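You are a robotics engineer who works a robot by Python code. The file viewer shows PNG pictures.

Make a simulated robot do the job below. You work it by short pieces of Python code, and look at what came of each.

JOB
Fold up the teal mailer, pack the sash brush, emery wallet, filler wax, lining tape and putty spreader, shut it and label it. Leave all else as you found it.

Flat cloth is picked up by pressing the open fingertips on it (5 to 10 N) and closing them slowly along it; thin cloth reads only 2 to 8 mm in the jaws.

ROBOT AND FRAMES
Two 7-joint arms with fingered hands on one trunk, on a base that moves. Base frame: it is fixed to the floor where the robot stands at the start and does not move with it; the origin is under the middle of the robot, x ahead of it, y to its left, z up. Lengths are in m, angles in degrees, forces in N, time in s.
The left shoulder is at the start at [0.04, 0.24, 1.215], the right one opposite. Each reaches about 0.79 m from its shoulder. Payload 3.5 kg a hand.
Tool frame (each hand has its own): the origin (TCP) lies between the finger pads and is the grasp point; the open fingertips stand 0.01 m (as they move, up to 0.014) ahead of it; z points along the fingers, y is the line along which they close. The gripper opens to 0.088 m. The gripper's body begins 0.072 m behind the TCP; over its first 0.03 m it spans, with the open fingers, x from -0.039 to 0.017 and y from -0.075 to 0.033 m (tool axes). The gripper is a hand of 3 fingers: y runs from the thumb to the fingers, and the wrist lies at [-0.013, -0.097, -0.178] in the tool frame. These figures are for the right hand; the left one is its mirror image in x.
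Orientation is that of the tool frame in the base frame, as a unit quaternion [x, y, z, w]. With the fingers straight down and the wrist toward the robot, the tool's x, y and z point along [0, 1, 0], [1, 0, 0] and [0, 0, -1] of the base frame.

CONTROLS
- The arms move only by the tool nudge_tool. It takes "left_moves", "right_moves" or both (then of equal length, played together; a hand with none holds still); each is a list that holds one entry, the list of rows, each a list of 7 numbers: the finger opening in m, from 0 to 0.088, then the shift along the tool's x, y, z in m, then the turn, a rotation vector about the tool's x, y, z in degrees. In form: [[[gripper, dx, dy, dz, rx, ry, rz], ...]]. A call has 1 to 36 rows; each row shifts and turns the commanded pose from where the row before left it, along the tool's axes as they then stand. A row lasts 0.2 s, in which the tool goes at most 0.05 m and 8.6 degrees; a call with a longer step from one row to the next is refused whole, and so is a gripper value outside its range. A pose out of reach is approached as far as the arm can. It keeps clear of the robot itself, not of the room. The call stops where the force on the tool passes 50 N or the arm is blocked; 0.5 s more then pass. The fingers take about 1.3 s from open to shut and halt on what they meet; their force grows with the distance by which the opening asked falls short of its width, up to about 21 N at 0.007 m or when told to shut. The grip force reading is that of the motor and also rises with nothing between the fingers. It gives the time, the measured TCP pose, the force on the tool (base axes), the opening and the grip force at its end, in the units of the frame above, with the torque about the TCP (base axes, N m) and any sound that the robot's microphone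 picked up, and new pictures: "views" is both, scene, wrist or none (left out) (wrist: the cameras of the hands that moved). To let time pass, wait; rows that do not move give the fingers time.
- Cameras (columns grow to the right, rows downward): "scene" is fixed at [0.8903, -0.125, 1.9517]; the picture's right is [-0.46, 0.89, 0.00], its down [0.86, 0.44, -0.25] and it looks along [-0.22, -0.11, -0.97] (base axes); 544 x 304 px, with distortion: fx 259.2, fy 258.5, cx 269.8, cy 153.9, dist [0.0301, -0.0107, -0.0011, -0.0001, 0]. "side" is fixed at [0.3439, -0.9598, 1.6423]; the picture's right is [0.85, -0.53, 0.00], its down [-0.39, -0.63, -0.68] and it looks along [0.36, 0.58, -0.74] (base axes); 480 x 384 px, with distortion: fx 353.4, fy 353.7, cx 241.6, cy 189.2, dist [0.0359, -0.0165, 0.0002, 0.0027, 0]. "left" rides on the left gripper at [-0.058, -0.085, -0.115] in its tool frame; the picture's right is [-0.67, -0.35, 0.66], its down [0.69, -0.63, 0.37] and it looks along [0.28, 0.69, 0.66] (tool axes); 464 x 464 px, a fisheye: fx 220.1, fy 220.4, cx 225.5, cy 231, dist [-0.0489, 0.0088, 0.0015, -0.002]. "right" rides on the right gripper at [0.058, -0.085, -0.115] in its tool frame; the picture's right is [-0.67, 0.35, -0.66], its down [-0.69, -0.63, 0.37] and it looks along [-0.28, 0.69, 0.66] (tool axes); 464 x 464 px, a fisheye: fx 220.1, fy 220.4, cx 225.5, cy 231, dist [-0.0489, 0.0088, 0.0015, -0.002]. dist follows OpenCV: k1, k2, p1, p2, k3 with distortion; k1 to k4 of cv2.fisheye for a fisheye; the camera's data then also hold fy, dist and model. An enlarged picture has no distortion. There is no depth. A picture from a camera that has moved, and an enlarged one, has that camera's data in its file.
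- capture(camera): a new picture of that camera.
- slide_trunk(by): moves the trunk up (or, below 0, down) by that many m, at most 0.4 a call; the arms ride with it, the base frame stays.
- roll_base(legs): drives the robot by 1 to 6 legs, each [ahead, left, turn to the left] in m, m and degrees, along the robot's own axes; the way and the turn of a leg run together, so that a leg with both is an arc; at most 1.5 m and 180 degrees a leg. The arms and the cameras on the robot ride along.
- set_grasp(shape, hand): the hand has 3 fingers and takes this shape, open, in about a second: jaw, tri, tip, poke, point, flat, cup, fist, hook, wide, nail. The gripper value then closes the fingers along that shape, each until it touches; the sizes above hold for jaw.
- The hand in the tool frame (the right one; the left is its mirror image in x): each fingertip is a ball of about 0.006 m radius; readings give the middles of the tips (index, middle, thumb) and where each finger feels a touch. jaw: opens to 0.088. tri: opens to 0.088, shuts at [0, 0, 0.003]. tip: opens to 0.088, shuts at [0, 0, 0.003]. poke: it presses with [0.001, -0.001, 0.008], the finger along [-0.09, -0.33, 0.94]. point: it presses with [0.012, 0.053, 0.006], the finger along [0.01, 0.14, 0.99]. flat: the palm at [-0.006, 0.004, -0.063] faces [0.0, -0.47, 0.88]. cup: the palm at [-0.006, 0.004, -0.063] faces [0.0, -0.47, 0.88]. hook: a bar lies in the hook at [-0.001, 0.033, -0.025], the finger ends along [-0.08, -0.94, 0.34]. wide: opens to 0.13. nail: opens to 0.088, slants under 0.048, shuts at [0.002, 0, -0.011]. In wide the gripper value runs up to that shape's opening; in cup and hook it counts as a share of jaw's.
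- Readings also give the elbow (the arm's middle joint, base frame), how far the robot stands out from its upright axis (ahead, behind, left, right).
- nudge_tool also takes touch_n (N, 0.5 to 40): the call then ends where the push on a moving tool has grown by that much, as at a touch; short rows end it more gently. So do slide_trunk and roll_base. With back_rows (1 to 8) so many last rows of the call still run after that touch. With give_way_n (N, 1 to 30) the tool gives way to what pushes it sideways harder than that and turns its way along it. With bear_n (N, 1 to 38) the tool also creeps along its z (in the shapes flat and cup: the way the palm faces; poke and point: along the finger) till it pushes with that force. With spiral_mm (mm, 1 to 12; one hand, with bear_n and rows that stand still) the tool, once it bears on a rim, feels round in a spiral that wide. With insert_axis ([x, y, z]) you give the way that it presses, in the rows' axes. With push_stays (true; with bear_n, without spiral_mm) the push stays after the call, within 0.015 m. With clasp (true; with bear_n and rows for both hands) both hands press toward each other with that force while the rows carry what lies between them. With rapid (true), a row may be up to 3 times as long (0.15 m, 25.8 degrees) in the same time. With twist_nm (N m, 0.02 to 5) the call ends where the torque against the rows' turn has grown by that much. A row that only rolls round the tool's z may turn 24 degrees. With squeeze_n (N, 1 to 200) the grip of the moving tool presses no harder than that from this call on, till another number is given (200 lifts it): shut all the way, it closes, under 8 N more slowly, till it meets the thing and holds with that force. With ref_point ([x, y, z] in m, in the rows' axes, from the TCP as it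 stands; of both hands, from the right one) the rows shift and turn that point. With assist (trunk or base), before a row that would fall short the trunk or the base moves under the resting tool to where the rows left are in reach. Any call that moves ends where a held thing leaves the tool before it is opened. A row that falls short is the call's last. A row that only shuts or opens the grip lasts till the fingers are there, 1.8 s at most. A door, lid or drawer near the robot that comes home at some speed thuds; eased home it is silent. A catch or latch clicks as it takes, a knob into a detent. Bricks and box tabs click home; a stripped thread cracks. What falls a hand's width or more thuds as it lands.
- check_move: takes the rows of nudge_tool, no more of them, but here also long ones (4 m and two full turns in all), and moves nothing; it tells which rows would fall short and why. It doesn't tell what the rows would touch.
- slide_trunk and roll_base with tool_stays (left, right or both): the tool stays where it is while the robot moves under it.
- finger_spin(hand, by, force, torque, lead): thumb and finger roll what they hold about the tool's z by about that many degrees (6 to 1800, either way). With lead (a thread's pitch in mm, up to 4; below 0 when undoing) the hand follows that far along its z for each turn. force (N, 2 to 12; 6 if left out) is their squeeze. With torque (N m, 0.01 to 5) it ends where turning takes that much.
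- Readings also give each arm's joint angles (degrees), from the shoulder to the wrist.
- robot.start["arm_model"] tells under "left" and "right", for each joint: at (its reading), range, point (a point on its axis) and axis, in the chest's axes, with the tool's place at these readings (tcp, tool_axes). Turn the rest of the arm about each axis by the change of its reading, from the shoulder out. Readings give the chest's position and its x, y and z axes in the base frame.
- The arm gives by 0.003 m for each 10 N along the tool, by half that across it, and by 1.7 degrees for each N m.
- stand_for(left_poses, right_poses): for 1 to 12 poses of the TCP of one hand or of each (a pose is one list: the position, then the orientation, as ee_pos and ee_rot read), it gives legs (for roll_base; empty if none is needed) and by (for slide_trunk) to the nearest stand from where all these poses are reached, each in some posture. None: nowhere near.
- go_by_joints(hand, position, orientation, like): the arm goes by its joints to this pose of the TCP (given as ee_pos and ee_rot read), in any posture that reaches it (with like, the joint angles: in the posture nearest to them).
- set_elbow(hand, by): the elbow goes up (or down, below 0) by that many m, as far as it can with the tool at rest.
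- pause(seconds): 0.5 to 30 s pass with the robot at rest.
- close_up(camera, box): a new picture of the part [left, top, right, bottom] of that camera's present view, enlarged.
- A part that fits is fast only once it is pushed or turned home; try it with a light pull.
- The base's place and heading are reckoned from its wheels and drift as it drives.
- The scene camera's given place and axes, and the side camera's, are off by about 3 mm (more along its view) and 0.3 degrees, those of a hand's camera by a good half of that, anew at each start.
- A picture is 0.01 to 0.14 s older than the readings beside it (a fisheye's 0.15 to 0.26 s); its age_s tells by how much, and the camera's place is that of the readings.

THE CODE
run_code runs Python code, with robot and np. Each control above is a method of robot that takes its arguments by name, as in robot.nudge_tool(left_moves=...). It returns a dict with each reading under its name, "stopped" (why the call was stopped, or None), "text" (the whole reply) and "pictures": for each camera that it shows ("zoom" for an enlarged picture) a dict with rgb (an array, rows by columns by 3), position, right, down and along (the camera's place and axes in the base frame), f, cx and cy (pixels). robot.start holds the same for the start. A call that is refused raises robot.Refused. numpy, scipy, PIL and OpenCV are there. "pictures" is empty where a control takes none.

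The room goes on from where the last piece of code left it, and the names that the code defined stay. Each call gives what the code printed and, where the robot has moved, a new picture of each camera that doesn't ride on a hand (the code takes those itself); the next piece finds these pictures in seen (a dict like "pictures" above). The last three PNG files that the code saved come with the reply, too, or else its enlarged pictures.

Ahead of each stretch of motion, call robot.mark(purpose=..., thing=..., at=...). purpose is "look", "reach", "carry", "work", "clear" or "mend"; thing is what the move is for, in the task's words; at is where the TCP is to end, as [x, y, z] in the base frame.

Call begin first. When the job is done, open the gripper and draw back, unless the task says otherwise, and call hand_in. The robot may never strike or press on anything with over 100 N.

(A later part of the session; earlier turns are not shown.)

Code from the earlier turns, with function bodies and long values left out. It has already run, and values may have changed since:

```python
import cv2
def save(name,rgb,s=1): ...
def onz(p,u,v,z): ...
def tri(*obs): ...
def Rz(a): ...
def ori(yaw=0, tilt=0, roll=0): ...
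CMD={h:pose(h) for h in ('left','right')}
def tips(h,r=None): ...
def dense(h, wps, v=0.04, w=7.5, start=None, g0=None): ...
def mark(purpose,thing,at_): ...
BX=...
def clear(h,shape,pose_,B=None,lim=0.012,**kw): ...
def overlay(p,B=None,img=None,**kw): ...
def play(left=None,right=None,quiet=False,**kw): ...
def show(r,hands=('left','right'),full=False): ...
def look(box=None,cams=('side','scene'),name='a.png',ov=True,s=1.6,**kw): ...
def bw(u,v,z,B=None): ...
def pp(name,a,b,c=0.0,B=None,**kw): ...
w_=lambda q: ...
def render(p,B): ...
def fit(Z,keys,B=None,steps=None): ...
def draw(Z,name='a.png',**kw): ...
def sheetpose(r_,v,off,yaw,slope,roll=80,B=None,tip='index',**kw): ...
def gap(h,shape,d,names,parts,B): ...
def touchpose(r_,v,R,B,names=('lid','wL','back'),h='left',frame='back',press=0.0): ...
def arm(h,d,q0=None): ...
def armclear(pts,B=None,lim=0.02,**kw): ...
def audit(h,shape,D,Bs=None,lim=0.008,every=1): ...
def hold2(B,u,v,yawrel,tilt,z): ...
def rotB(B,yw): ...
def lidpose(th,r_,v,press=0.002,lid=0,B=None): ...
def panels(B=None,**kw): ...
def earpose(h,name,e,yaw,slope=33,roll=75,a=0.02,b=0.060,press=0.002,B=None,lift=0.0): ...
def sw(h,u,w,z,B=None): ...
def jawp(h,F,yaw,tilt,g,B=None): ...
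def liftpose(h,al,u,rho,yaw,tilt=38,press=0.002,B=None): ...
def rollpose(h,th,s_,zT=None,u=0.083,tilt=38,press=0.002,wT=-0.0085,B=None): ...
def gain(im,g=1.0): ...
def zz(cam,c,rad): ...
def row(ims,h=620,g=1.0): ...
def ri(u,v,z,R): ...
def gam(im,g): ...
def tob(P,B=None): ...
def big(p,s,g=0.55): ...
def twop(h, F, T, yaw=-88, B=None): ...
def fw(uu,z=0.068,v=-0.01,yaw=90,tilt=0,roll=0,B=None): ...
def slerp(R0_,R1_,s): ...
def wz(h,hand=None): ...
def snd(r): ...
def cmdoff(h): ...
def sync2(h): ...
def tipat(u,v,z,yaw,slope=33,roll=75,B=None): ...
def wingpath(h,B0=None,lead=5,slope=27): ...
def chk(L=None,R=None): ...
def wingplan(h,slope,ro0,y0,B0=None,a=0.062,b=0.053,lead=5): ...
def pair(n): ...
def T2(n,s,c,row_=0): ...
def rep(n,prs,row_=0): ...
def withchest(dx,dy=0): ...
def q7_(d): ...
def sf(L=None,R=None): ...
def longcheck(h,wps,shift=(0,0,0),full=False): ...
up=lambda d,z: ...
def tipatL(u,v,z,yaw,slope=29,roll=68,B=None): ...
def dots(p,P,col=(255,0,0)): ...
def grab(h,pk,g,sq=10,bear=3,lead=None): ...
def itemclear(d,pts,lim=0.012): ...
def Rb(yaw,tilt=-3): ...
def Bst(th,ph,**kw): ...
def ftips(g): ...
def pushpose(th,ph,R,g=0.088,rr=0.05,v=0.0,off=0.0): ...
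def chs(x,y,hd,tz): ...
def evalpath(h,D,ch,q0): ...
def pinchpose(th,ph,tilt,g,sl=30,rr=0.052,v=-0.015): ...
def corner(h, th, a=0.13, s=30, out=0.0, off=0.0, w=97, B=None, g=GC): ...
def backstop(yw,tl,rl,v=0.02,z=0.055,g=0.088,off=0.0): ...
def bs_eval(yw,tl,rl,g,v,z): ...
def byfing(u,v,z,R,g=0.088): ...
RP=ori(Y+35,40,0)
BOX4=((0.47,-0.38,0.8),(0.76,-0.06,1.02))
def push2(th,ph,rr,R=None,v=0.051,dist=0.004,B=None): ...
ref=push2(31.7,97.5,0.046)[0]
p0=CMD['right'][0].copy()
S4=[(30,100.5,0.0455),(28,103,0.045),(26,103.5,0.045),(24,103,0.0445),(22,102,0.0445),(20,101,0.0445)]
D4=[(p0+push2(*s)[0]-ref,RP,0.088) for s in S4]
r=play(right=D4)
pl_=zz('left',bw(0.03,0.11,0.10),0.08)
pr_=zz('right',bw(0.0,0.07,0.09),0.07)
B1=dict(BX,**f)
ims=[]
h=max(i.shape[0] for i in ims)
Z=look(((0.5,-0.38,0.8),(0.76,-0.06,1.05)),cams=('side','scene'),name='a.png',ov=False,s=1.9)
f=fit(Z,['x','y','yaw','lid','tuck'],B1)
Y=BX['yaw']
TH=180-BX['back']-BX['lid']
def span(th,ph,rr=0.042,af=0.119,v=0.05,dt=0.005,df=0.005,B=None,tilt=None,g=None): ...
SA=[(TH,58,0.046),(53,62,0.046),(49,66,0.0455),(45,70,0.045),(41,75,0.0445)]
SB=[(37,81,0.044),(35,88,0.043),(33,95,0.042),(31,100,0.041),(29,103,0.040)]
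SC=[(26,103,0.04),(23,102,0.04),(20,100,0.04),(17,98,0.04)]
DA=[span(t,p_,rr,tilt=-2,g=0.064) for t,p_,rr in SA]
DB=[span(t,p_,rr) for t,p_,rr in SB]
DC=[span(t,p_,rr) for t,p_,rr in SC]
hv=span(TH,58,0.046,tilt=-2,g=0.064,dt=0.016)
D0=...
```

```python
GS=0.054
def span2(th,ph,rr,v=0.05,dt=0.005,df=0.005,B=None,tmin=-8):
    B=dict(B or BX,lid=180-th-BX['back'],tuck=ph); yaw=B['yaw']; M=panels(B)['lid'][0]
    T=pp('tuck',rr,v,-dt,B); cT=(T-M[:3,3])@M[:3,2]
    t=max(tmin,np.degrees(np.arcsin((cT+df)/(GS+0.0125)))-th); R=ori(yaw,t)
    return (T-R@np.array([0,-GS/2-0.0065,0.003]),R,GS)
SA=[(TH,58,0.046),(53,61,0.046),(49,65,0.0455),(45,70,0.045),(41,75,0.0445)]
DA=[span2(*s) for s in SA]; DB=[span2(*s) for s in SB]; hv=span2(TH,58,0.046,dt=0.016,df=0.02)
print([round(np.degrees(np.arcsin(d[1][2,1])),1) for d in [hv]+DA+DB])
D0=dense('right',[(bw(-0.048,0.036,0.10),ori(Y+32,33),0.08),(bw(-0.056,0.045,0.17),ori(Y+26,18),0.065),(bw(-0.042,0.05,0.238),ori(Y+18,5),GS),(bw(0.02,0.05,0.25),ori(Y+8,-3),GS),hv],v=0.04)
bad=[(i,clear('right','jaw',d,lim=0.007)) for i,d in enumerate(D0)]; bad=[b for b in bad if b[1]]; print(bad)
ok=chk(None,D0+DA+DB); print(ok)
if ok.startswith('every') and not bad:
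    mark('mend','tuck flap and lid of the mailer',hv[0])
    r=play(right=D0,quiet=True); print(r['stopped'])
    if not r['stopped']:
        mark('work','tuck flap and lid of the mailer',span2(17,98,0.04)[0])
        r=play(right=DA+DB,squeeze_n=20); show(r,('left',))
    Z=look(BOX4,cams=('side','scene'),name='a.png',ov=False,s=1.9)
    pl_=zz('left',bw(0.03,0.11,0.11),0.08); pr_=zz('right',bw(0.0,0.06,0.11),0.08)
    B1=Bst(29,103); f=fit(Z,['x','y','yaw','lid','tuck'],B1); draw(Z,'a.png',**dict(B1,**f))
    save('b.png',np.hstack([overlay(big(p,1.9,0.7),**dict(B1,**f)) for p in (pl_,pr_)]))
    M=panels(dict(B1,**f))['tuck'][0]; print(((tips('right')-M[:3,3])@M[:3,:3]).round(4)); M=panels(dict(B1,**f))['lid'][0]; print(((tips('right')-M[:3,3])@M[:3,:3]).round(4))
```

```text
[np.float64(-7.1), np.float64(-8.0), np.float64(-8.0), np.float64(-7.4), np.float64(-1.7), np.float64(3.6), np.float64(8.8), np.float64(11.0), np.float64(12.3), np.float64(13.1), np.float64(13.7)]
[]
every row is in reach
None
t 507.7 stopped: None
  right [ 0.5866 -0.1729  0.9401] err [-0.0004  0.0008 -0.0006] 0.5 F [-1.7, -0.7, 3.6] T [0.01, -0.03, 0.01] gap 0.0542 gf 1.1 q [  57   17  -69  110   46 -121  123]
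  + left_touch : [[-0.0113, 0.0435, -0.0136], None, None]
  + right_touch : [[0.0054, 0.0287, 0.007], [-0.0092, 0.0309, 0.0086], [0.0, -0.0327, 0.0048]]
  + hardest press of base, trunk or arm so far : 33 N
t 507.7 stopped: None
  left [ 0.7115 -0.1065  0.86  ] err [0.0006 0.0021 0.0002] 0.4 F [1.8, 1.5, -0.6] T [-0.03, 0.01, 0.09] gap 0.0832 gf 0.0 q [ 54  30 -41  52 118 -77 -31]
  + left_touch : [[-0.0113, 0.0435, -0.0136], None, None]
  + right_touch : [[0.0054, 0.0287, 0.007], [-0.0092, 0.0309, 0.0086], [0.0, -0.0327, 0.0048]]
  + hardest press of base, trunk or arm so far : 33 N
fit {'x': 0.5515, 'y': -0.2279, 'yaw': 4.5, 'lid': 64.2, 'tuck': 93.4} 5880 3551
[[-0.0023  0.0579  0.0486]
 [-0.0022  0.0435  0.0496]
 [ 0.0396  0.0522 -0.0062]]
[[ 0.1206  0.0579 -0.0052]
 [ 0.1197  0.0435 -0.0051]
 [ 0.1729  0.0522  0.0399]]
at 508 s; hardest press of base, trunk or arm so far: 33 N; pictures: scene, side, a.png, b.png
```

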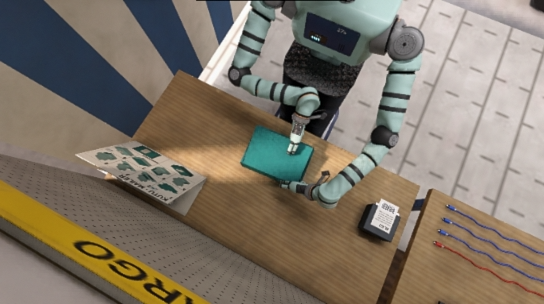

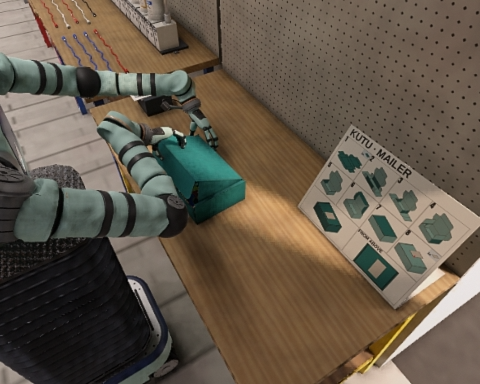

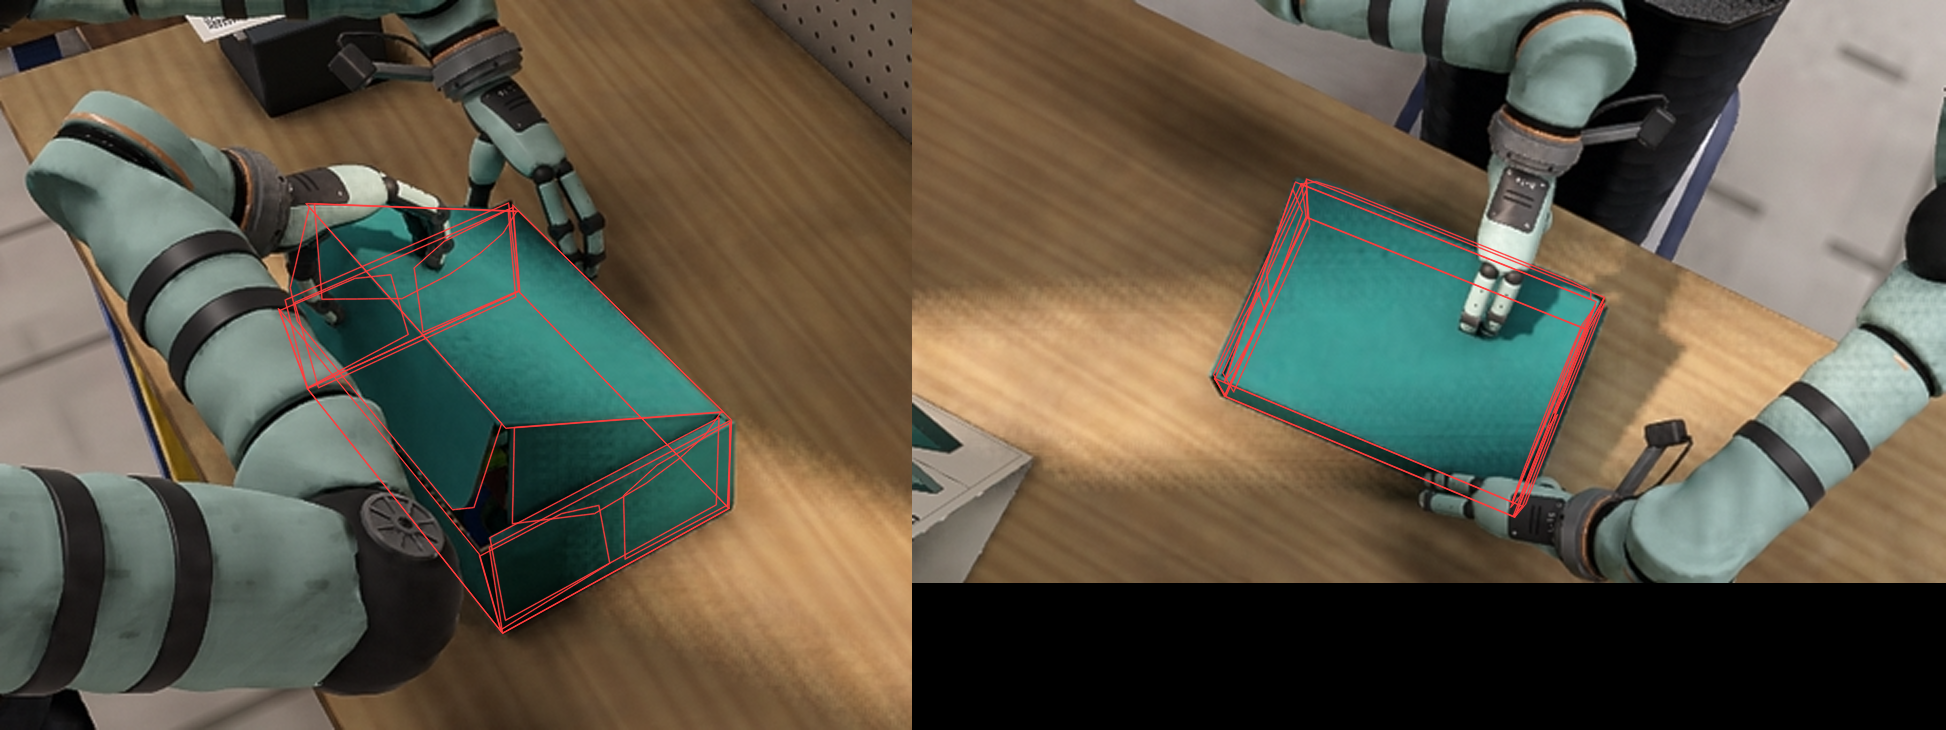

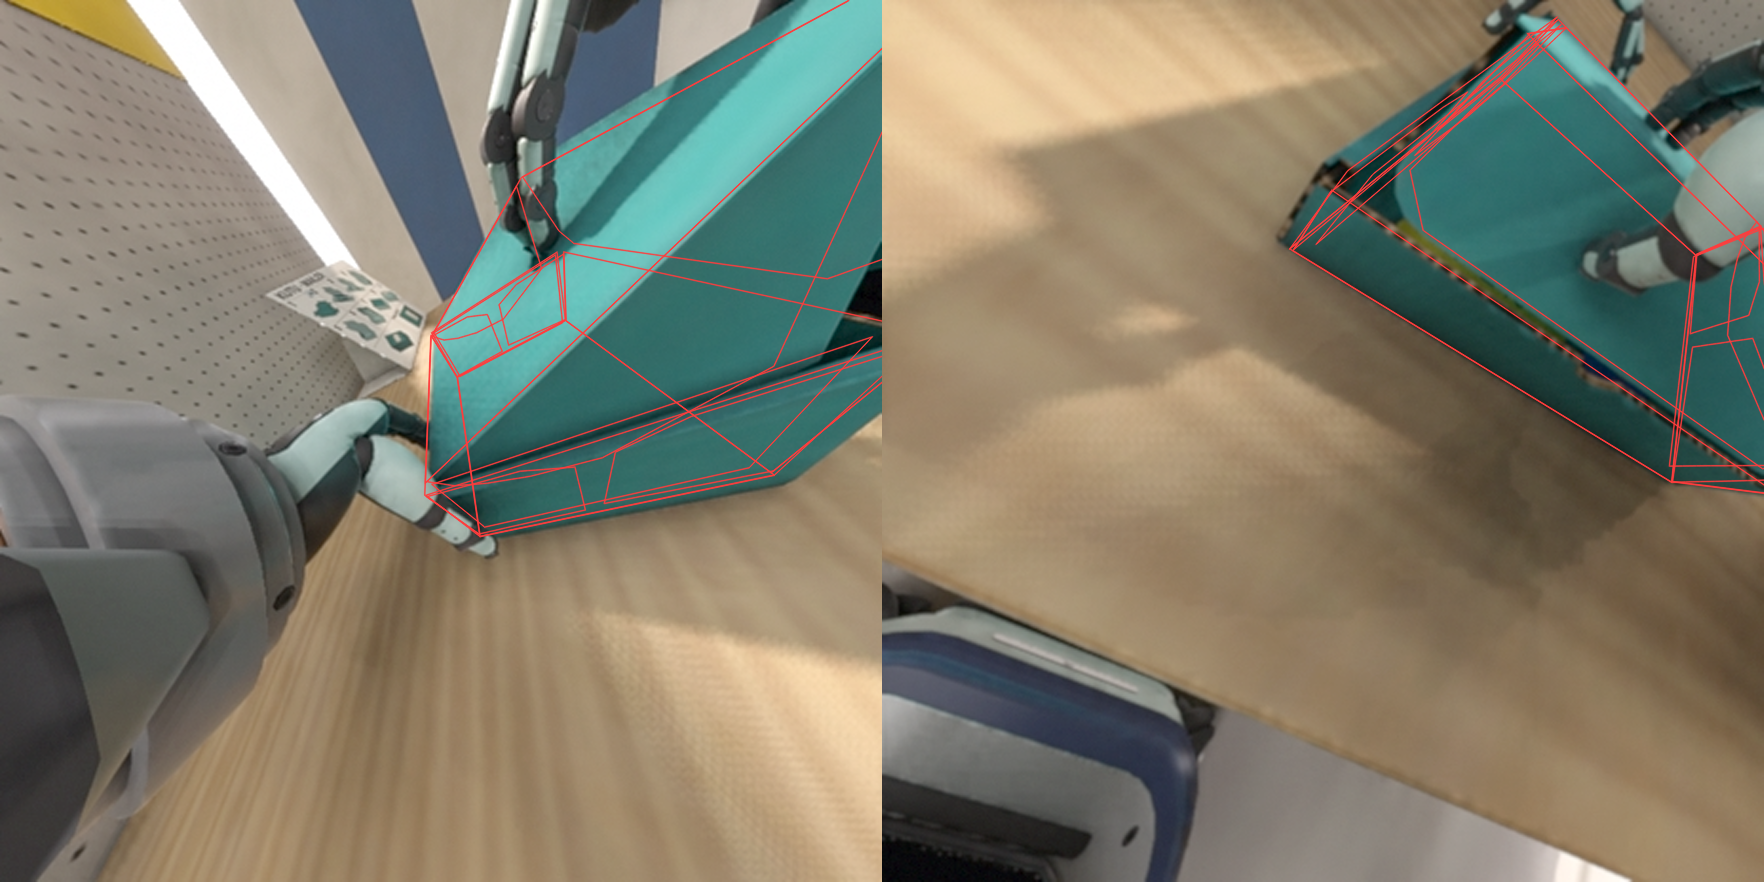

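```python
BX.update(f); Y=BX['yaw']
ref=span2(27.4,93.4,0.0396); pc0,Rc0=CMD['right'][0].copy(),CMD['right'][1].copy()
def rel(d): return (pc0+d[0]-ref[0],d[1]@ref[1].T@Rc0,GS)
S5=[(27.6,98,0.0396),(27.6,102,0.039),(27.2,105,0.039),(25,105,0.039),(23,104.5,0.039),(21,103,0.039)]
D5=[rel(span2(*s)) for s in S5]
r=play(right=D5); show(r,('left',))
Z=look(BOX4,cams=('side','scene'),name='a.png',ov=False,s=1.9)
pl_=zz('left',bw(0.03,0.11,0.10),0.08); pr_=zz('right',bw(0.0,0.07,0.10),0.06)
save('b.png',np.hstack([big(p,1.9,0.7)['rgb'] for p in (pl_,pr_)]))
B1=Bst(21,102); f=fit(Z,['x','y','yaw','lid'],B1)
```

```text
t 509.4 stopped: None
  right [ 0.5861 -0.1724  0.9229] err [-0.0022  0.0012  0.0002] 0.2 F [-3.2, -0.6, 3.5] T [-0.02, 0.03, 0.02] gap 0.0568 gf 4.7 q [  56   18  -74  109   37 -118  125]
  + left_touch : [[-0.0087, 0.0475, 0.0014], None, None]
  + right_touch : [[0.0043, 0.0291, 0.007], [-0.0094, 0.0306, 0.0084], [0.0005, -0.0328, 0.0048]]
  + hardest press of base, trunk or arm so far : 33 N
t 509.4 stopped: None
  left [ 0.7124 -0.1079  0.8608] err [0.0015 0.0007 0.001 ] 0.5 F [3.0, -1.2, -0.9] T [0.03, 0.03, 0.1] gap 0.0805 gf 0.0 q [ 54  30 -41  52 118 -77 -31]
  + left_touch : [[-0.0087, 0.0475, 0.0014], None, None]
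  + right_touch : [[0.0043, 0.0291, 0.007], [-0.0094, 0.0306, 0.0084], [0.0005, -0.0328, 0.0048]]
  + hardest press of base, trunk or arm so far : 33 N
fit {'x': 0.5521, 'y': -0.2281, 'yaw': 4.5, 'lid': 73.7} 4151 3745
at 511 s; hardest press of base, trunk or arm so far: 33 N; pictures: scene, side, a.png, b.png
```

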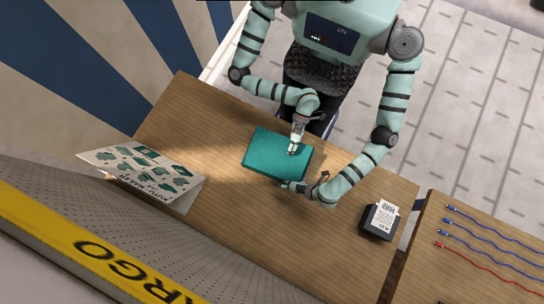

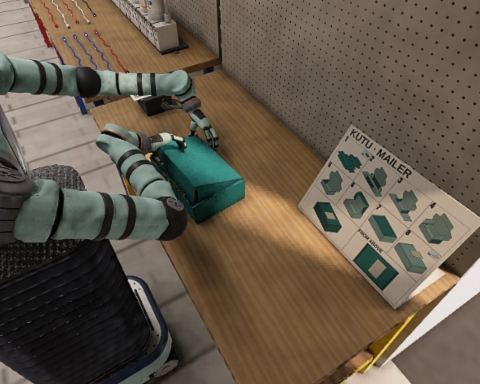

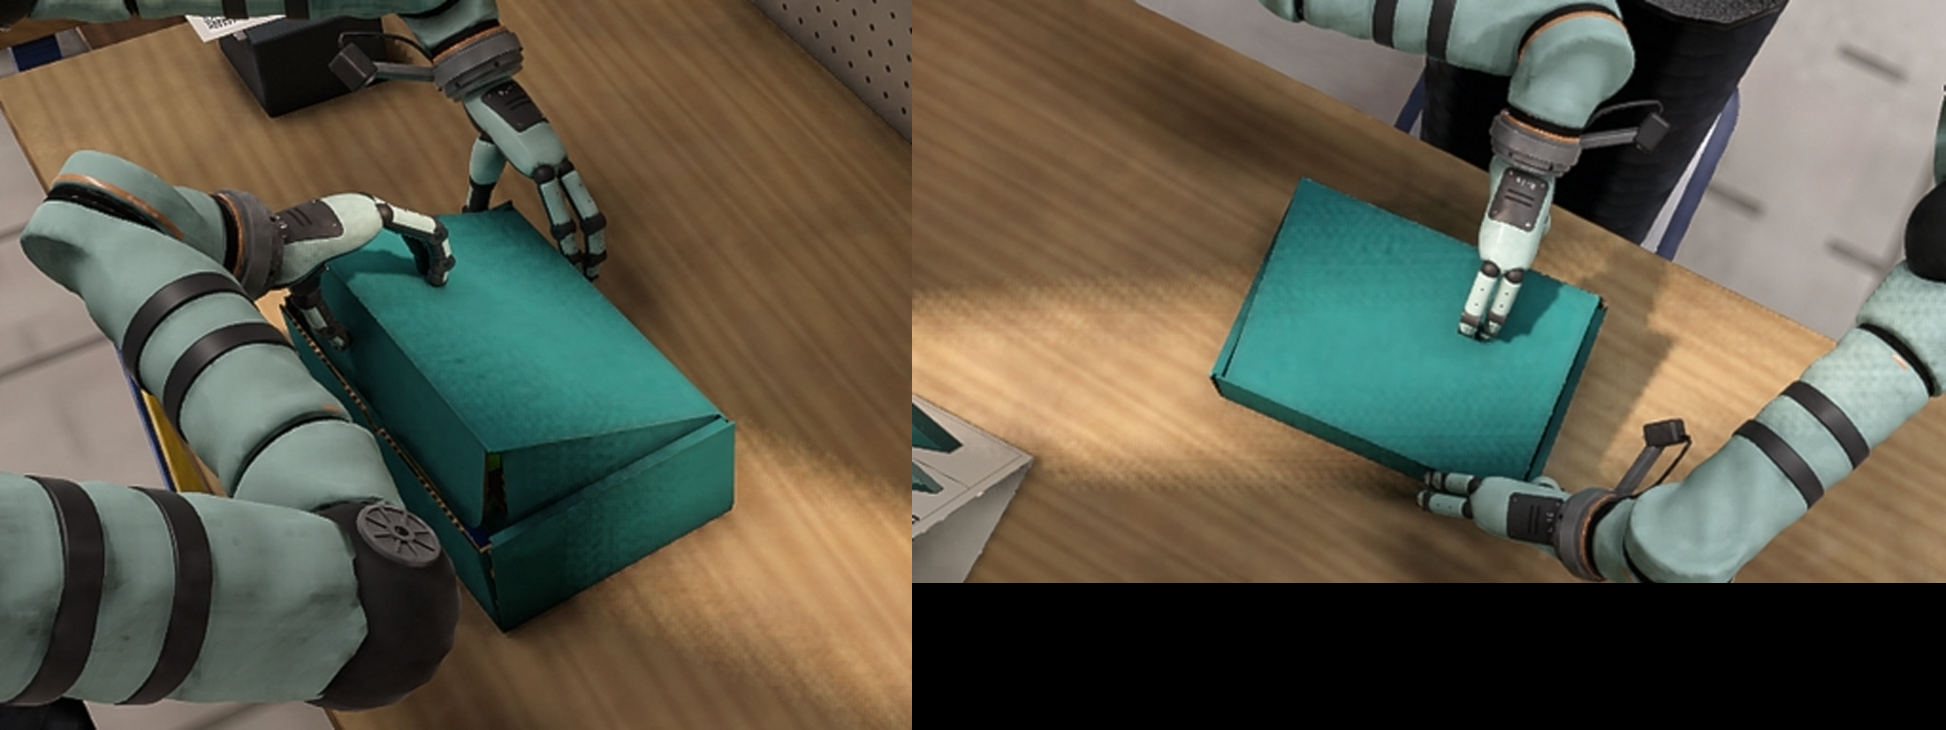

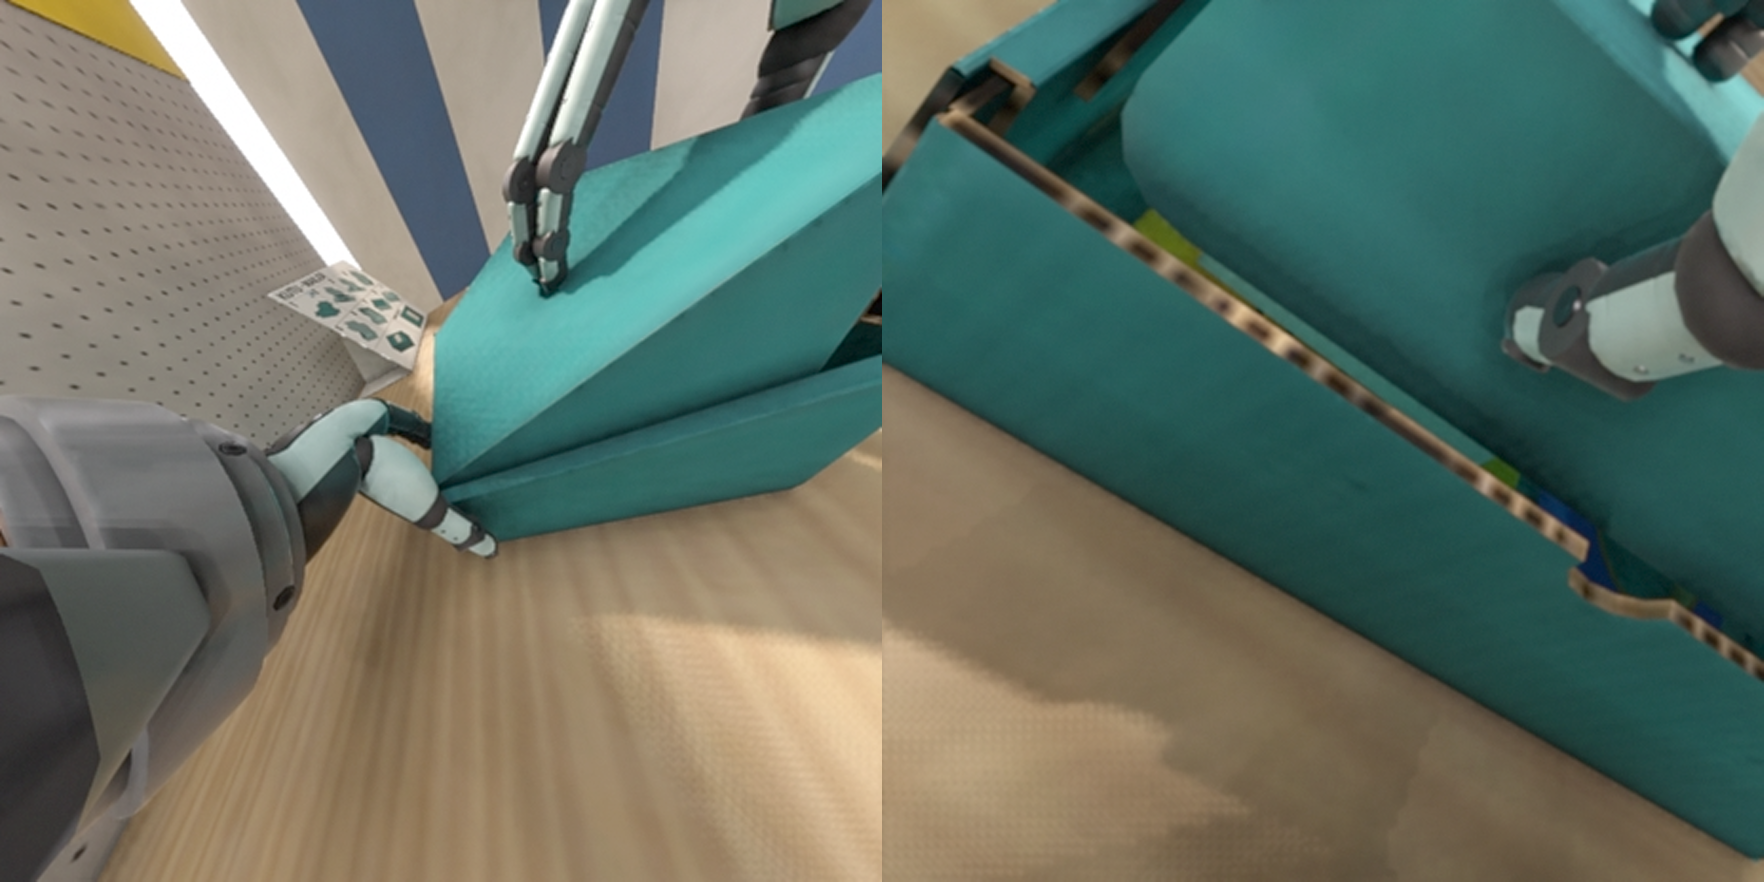

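```python
BX.update(f); BX['tuck']=100; Y=BX['yaw']
tf=tips('right')[:2].mean(0); tb_=tob(tf); print(tb_,tob(tips('right')[2]))
hu,hz=0.1753,0.0805
rad=np.hypot(hu-tb_[0],tb_[2]-hz); ang=np.degrees(np.arctan2(tb_[2]-hz,hu-tb_[0])); t0=np.degrees(np.arcsin(CMD['right'][1][2,1])); print(rad,ang,t0)
def lidpress(an,tilt,g,rad=rad):
    R=ori(Y,tilt); P=bw(hu-rad*np.cos(np.radians(an)),tb_[1],hz+rad*np.sin(np.radians(an)))
    return (P-R@np.array([-0.002,g/2+0.006,0.003]),R,g)
print(lidpress(ang,t0,GS)[0]-CMD['right'][0])
D6=[lidpress(ang-1,t0-3,0.064),lidpress(ang-3,t0-7,0.074),lidpress(ang-5.5,t0-10,0.084),lidpress(ang-8,t0-12,0.088),lidpress(ang-11,t0-13,0.088),lidpress(8,8,0.088)]
print([clear('right','jaw',d,Bst(max(0,18-3*i),95),lim=0.008) for i,d in enumerate(D6)])
D7=[lidpress(a_,8,0.088) for a_ in (6.5,5,3.5,2,0.5,-1,-2.5)]
mark('work','lid of the mailer',D7[-3][0])
r=play(right=D6); 
if not r['stopped']:
    r=play(right=D7,touch_n=6); print(snd(r))
print(tob(tips('right')[0]),tob(tips('right')[1]))
Z=look(BOX4,cams=('side','scene'),name='a.png',ov=False,s=1.9)
pl_=zz('left',bw(0.03,0.11,0.08),0.08); pr_=zz('right',bw(0.01,0.07,0.08),0.06)
save('b.png',np.hstack([big(p,1.9,0.7)['rgb'] for p in (pl_,pr_)]))
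```

```text
[0.071  0.0517 0.1263] [0.0035 0.053  0.1042]
0.11388829858376988 23.700196766558552 19.288952450974893
[-0.0017  0.0021  0.    ]
[['index-lid 3', 'middle-lid 2', 'thumb-tuck 4'], ['index-lid 5', 'middle-lid 4'], ['index-lid 6', 'middle-lid 5'], ['index-lid 7', 'middle-lid 6'], ['index-lid 7', 'middle-lid 6'], ['index-lid 4', 'middle-lid 3']]
t 512.9 stopped: None
  right [ 0.5595 -0.1735  0.8982] err [-0.0009  0.0001  0.0013] 0.4 F [-0.3, -0.2, 2.2] T [0.01, -0.15, 0.06] gap 0.0881 gf 0.1 q [  53   16  -71  109   46 -120  124]
  + right_touch : [[0.0055, 0.0499, 0.0058], [-0.0087, 0.0552, 0.0066], None]
  + hardest press of base, trunk or arm so far : 33 N
t 514.9 stopped: stopped in row 7 (right hand): the force on the tool changed by as much as was asked; the commanded pose now lies on the row's line, as far along as the tool got
  right [ 0.5598 -0.1744  0.8824] err [ 0.0004 -0.0007  0.0064] 0.6 F [0.5, -0.1, 3.2] T [-0.02, -0.18, -0.02] gap 0.087 gf 0.1 q [  52   16  -73  107   44 -117  123]
  + right_touch : [None, [-0.0085, 0.051, 0.01], None]
  + hardest press of base, trunk or arm so far : 33 N
[]
[0.0604 0.0582 0.0822] [0.0613 0.0443 0.0816]
at 515 s; hardest press of base, trunk or arm so far: 33 N; pictures: scene, side, a.png, b.png
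```

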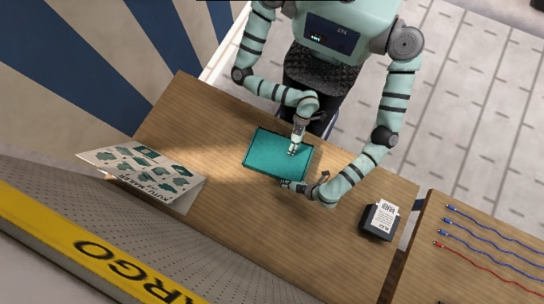

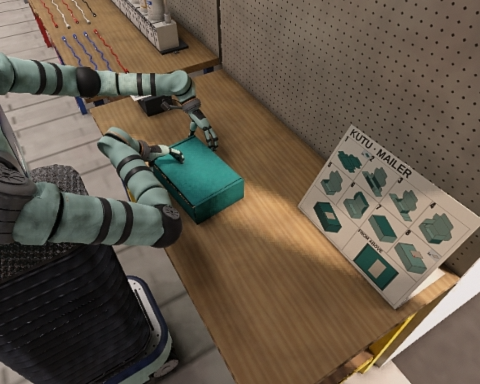

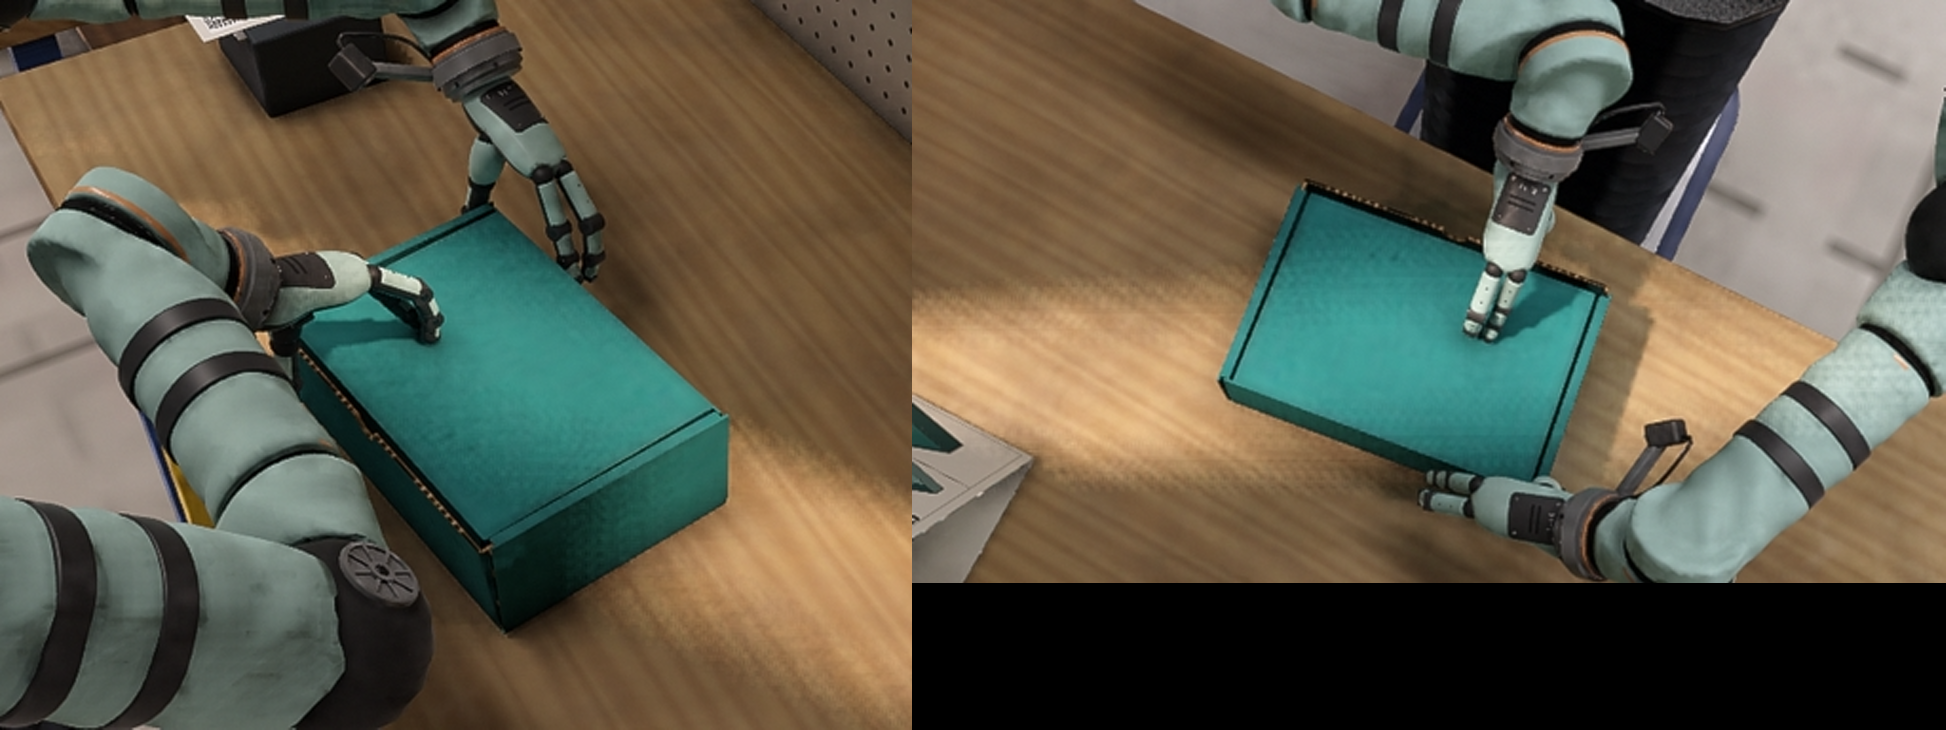

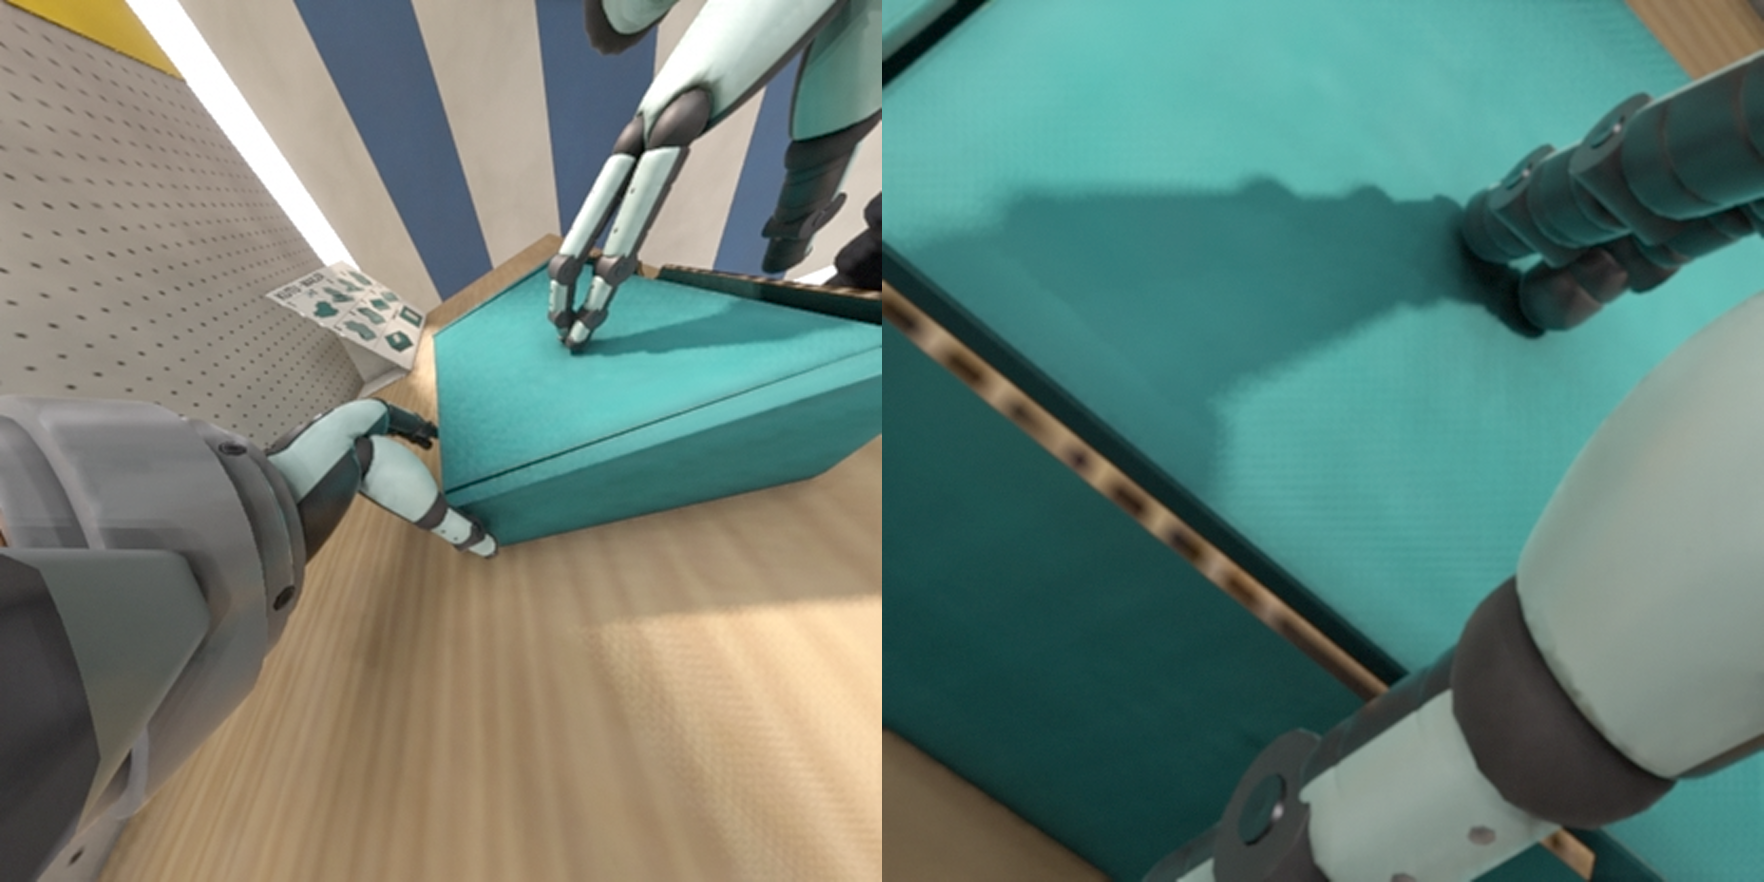

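```python
sync2('right')
ps=zz('side',(0.66,0.275,0.865),0.075); pc_=zz('scene',(0.66,0.275,0.865),0.075)
ps=big(ps,2,0.8); pc_=big(pc_,1.5,0.8); print(ps['rgb'].shape,pc_['rgb'].shape)
h=max(ps['rgb'].shape[0],pc_['rgb'].shape[0]); save('a.png',np.hstack([np.pad(i,((0,h-i.shape[0]),(0,0),(0,0))) for i in (ps['rgb'][:,:900],pc_['rgb'])]))
pz=robot.close_up(camera='side',box=[345,235,405,297])['pictures']['zoom']; pz=big(pz,2.2,0.9); save('b.png',pz['rgb']); print(pz['rgb'].shape)
```

```text
(768, 960, 3) (460, 816, 3)
(845, 1056, 3)
at 515 s; hardest press of base, trunk or arm so far: 33 N; pictures: scene, side, a.png, b.png
```

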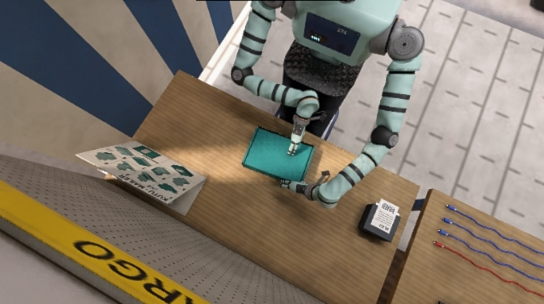

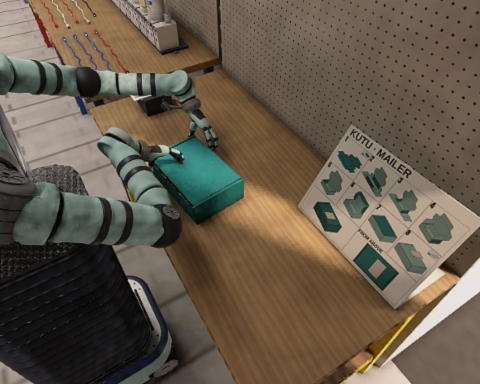

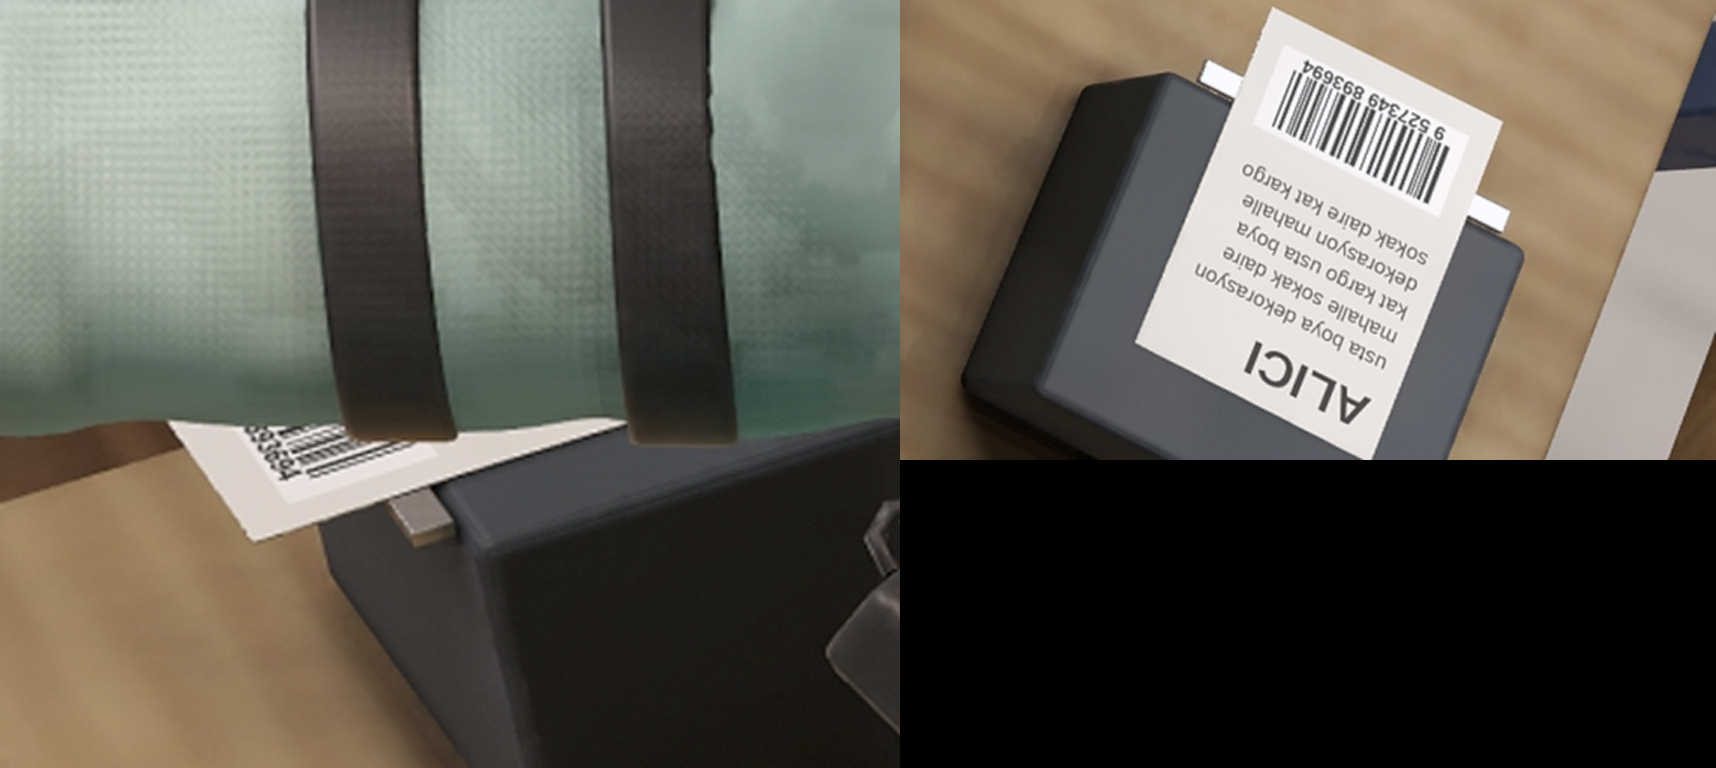

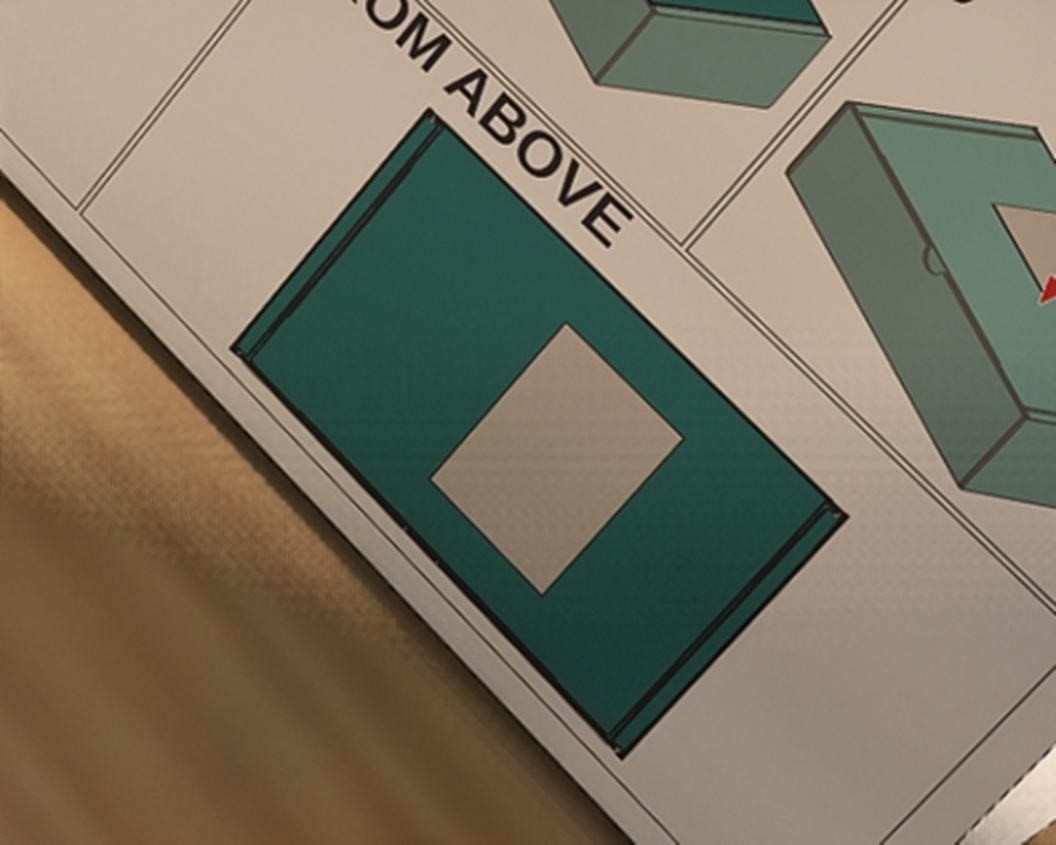

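```python
src=np.float32([(429,108),(848,516),(622,759),(231,348)]); dst=np.float32([(0.1745,0.133),(0.1745,-0.133),(-0.0015,-0.133),(-0.0015,0.133)])
Hm=cv2.getPerspectiveTransform(src,dst); L=cv2.perspectiveTransform(np.float32([[(566,323),(684,438),(542,596),(430,479),(406,528),(438,563)]]),Hm)[0]
print(L.round(4),L[:4].mean(0).round(4))
# label on dispenser
cs=[(1273-900,7),(1502-900,122),(1370-900,460),(1135-900,341)]
for z in (0.877,0.880): print(z,[onz(pc_,u,v,z).round(4).tolist() for u,v in cs])
print('near-right corner',tri((pc_,373,7),(ps,253,542)))
print('bar near-right',tri((pc_,1208-900,60),(ps,412,536)))
print('bar ends',onz(pc_,308,60,0.876).round(4),onz(pc_,610,212,0.876).round(4))
Zb=look(BOX4,cams=('side','scene'),name='a.png',ov=False,s=1.9)
B1=dict(BX,lid=93,tuck=88); f=fit(Zb,['x','y','yaw'],B1); draw(Zb,'a.png',**dict(B1,**f))
```

```text
[[ 0.1431  0.0171]
 [ 0.1437 -0.0576]
 [ 0.0288 -0.0575]
 [ 0.0291  0.0174]
 [ 0.0001  0.0107]
 [-0.0005 -0.0115]] [ 0.0862 -0.0201]
0.877 [[0.6038, 0.2364, 0.877], [0.6043, 0.3119, 0.877], [0.7169, 0.3115, 0.877], [0.7171, 0.2357, 0.877]]
0.88 [[0.6046, 0.2354, 0.88], [0.6051, 0.3107, 0.88], [0.7174, 0.3102, 0.88], [0.7176, 0.2347, 0.88]]
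near-right corner (array([0.6038, 0.2366, 0.8757]), [0.0004, 0.0004])
bar near-right (array([0.6281, 0.2248, 0.8752]), [0.0003, 0.0003])
bar ends [0.628  0.2247 0.876 ] [0.6285 0.324  0.876 ]
fit {'x': 0.5473, 'y': -0.2279, 'yaw': 6.4} 10398 4580
at 515 s; hardest press of base, trunk or arm so far: 33 N; pictures: a.png
```

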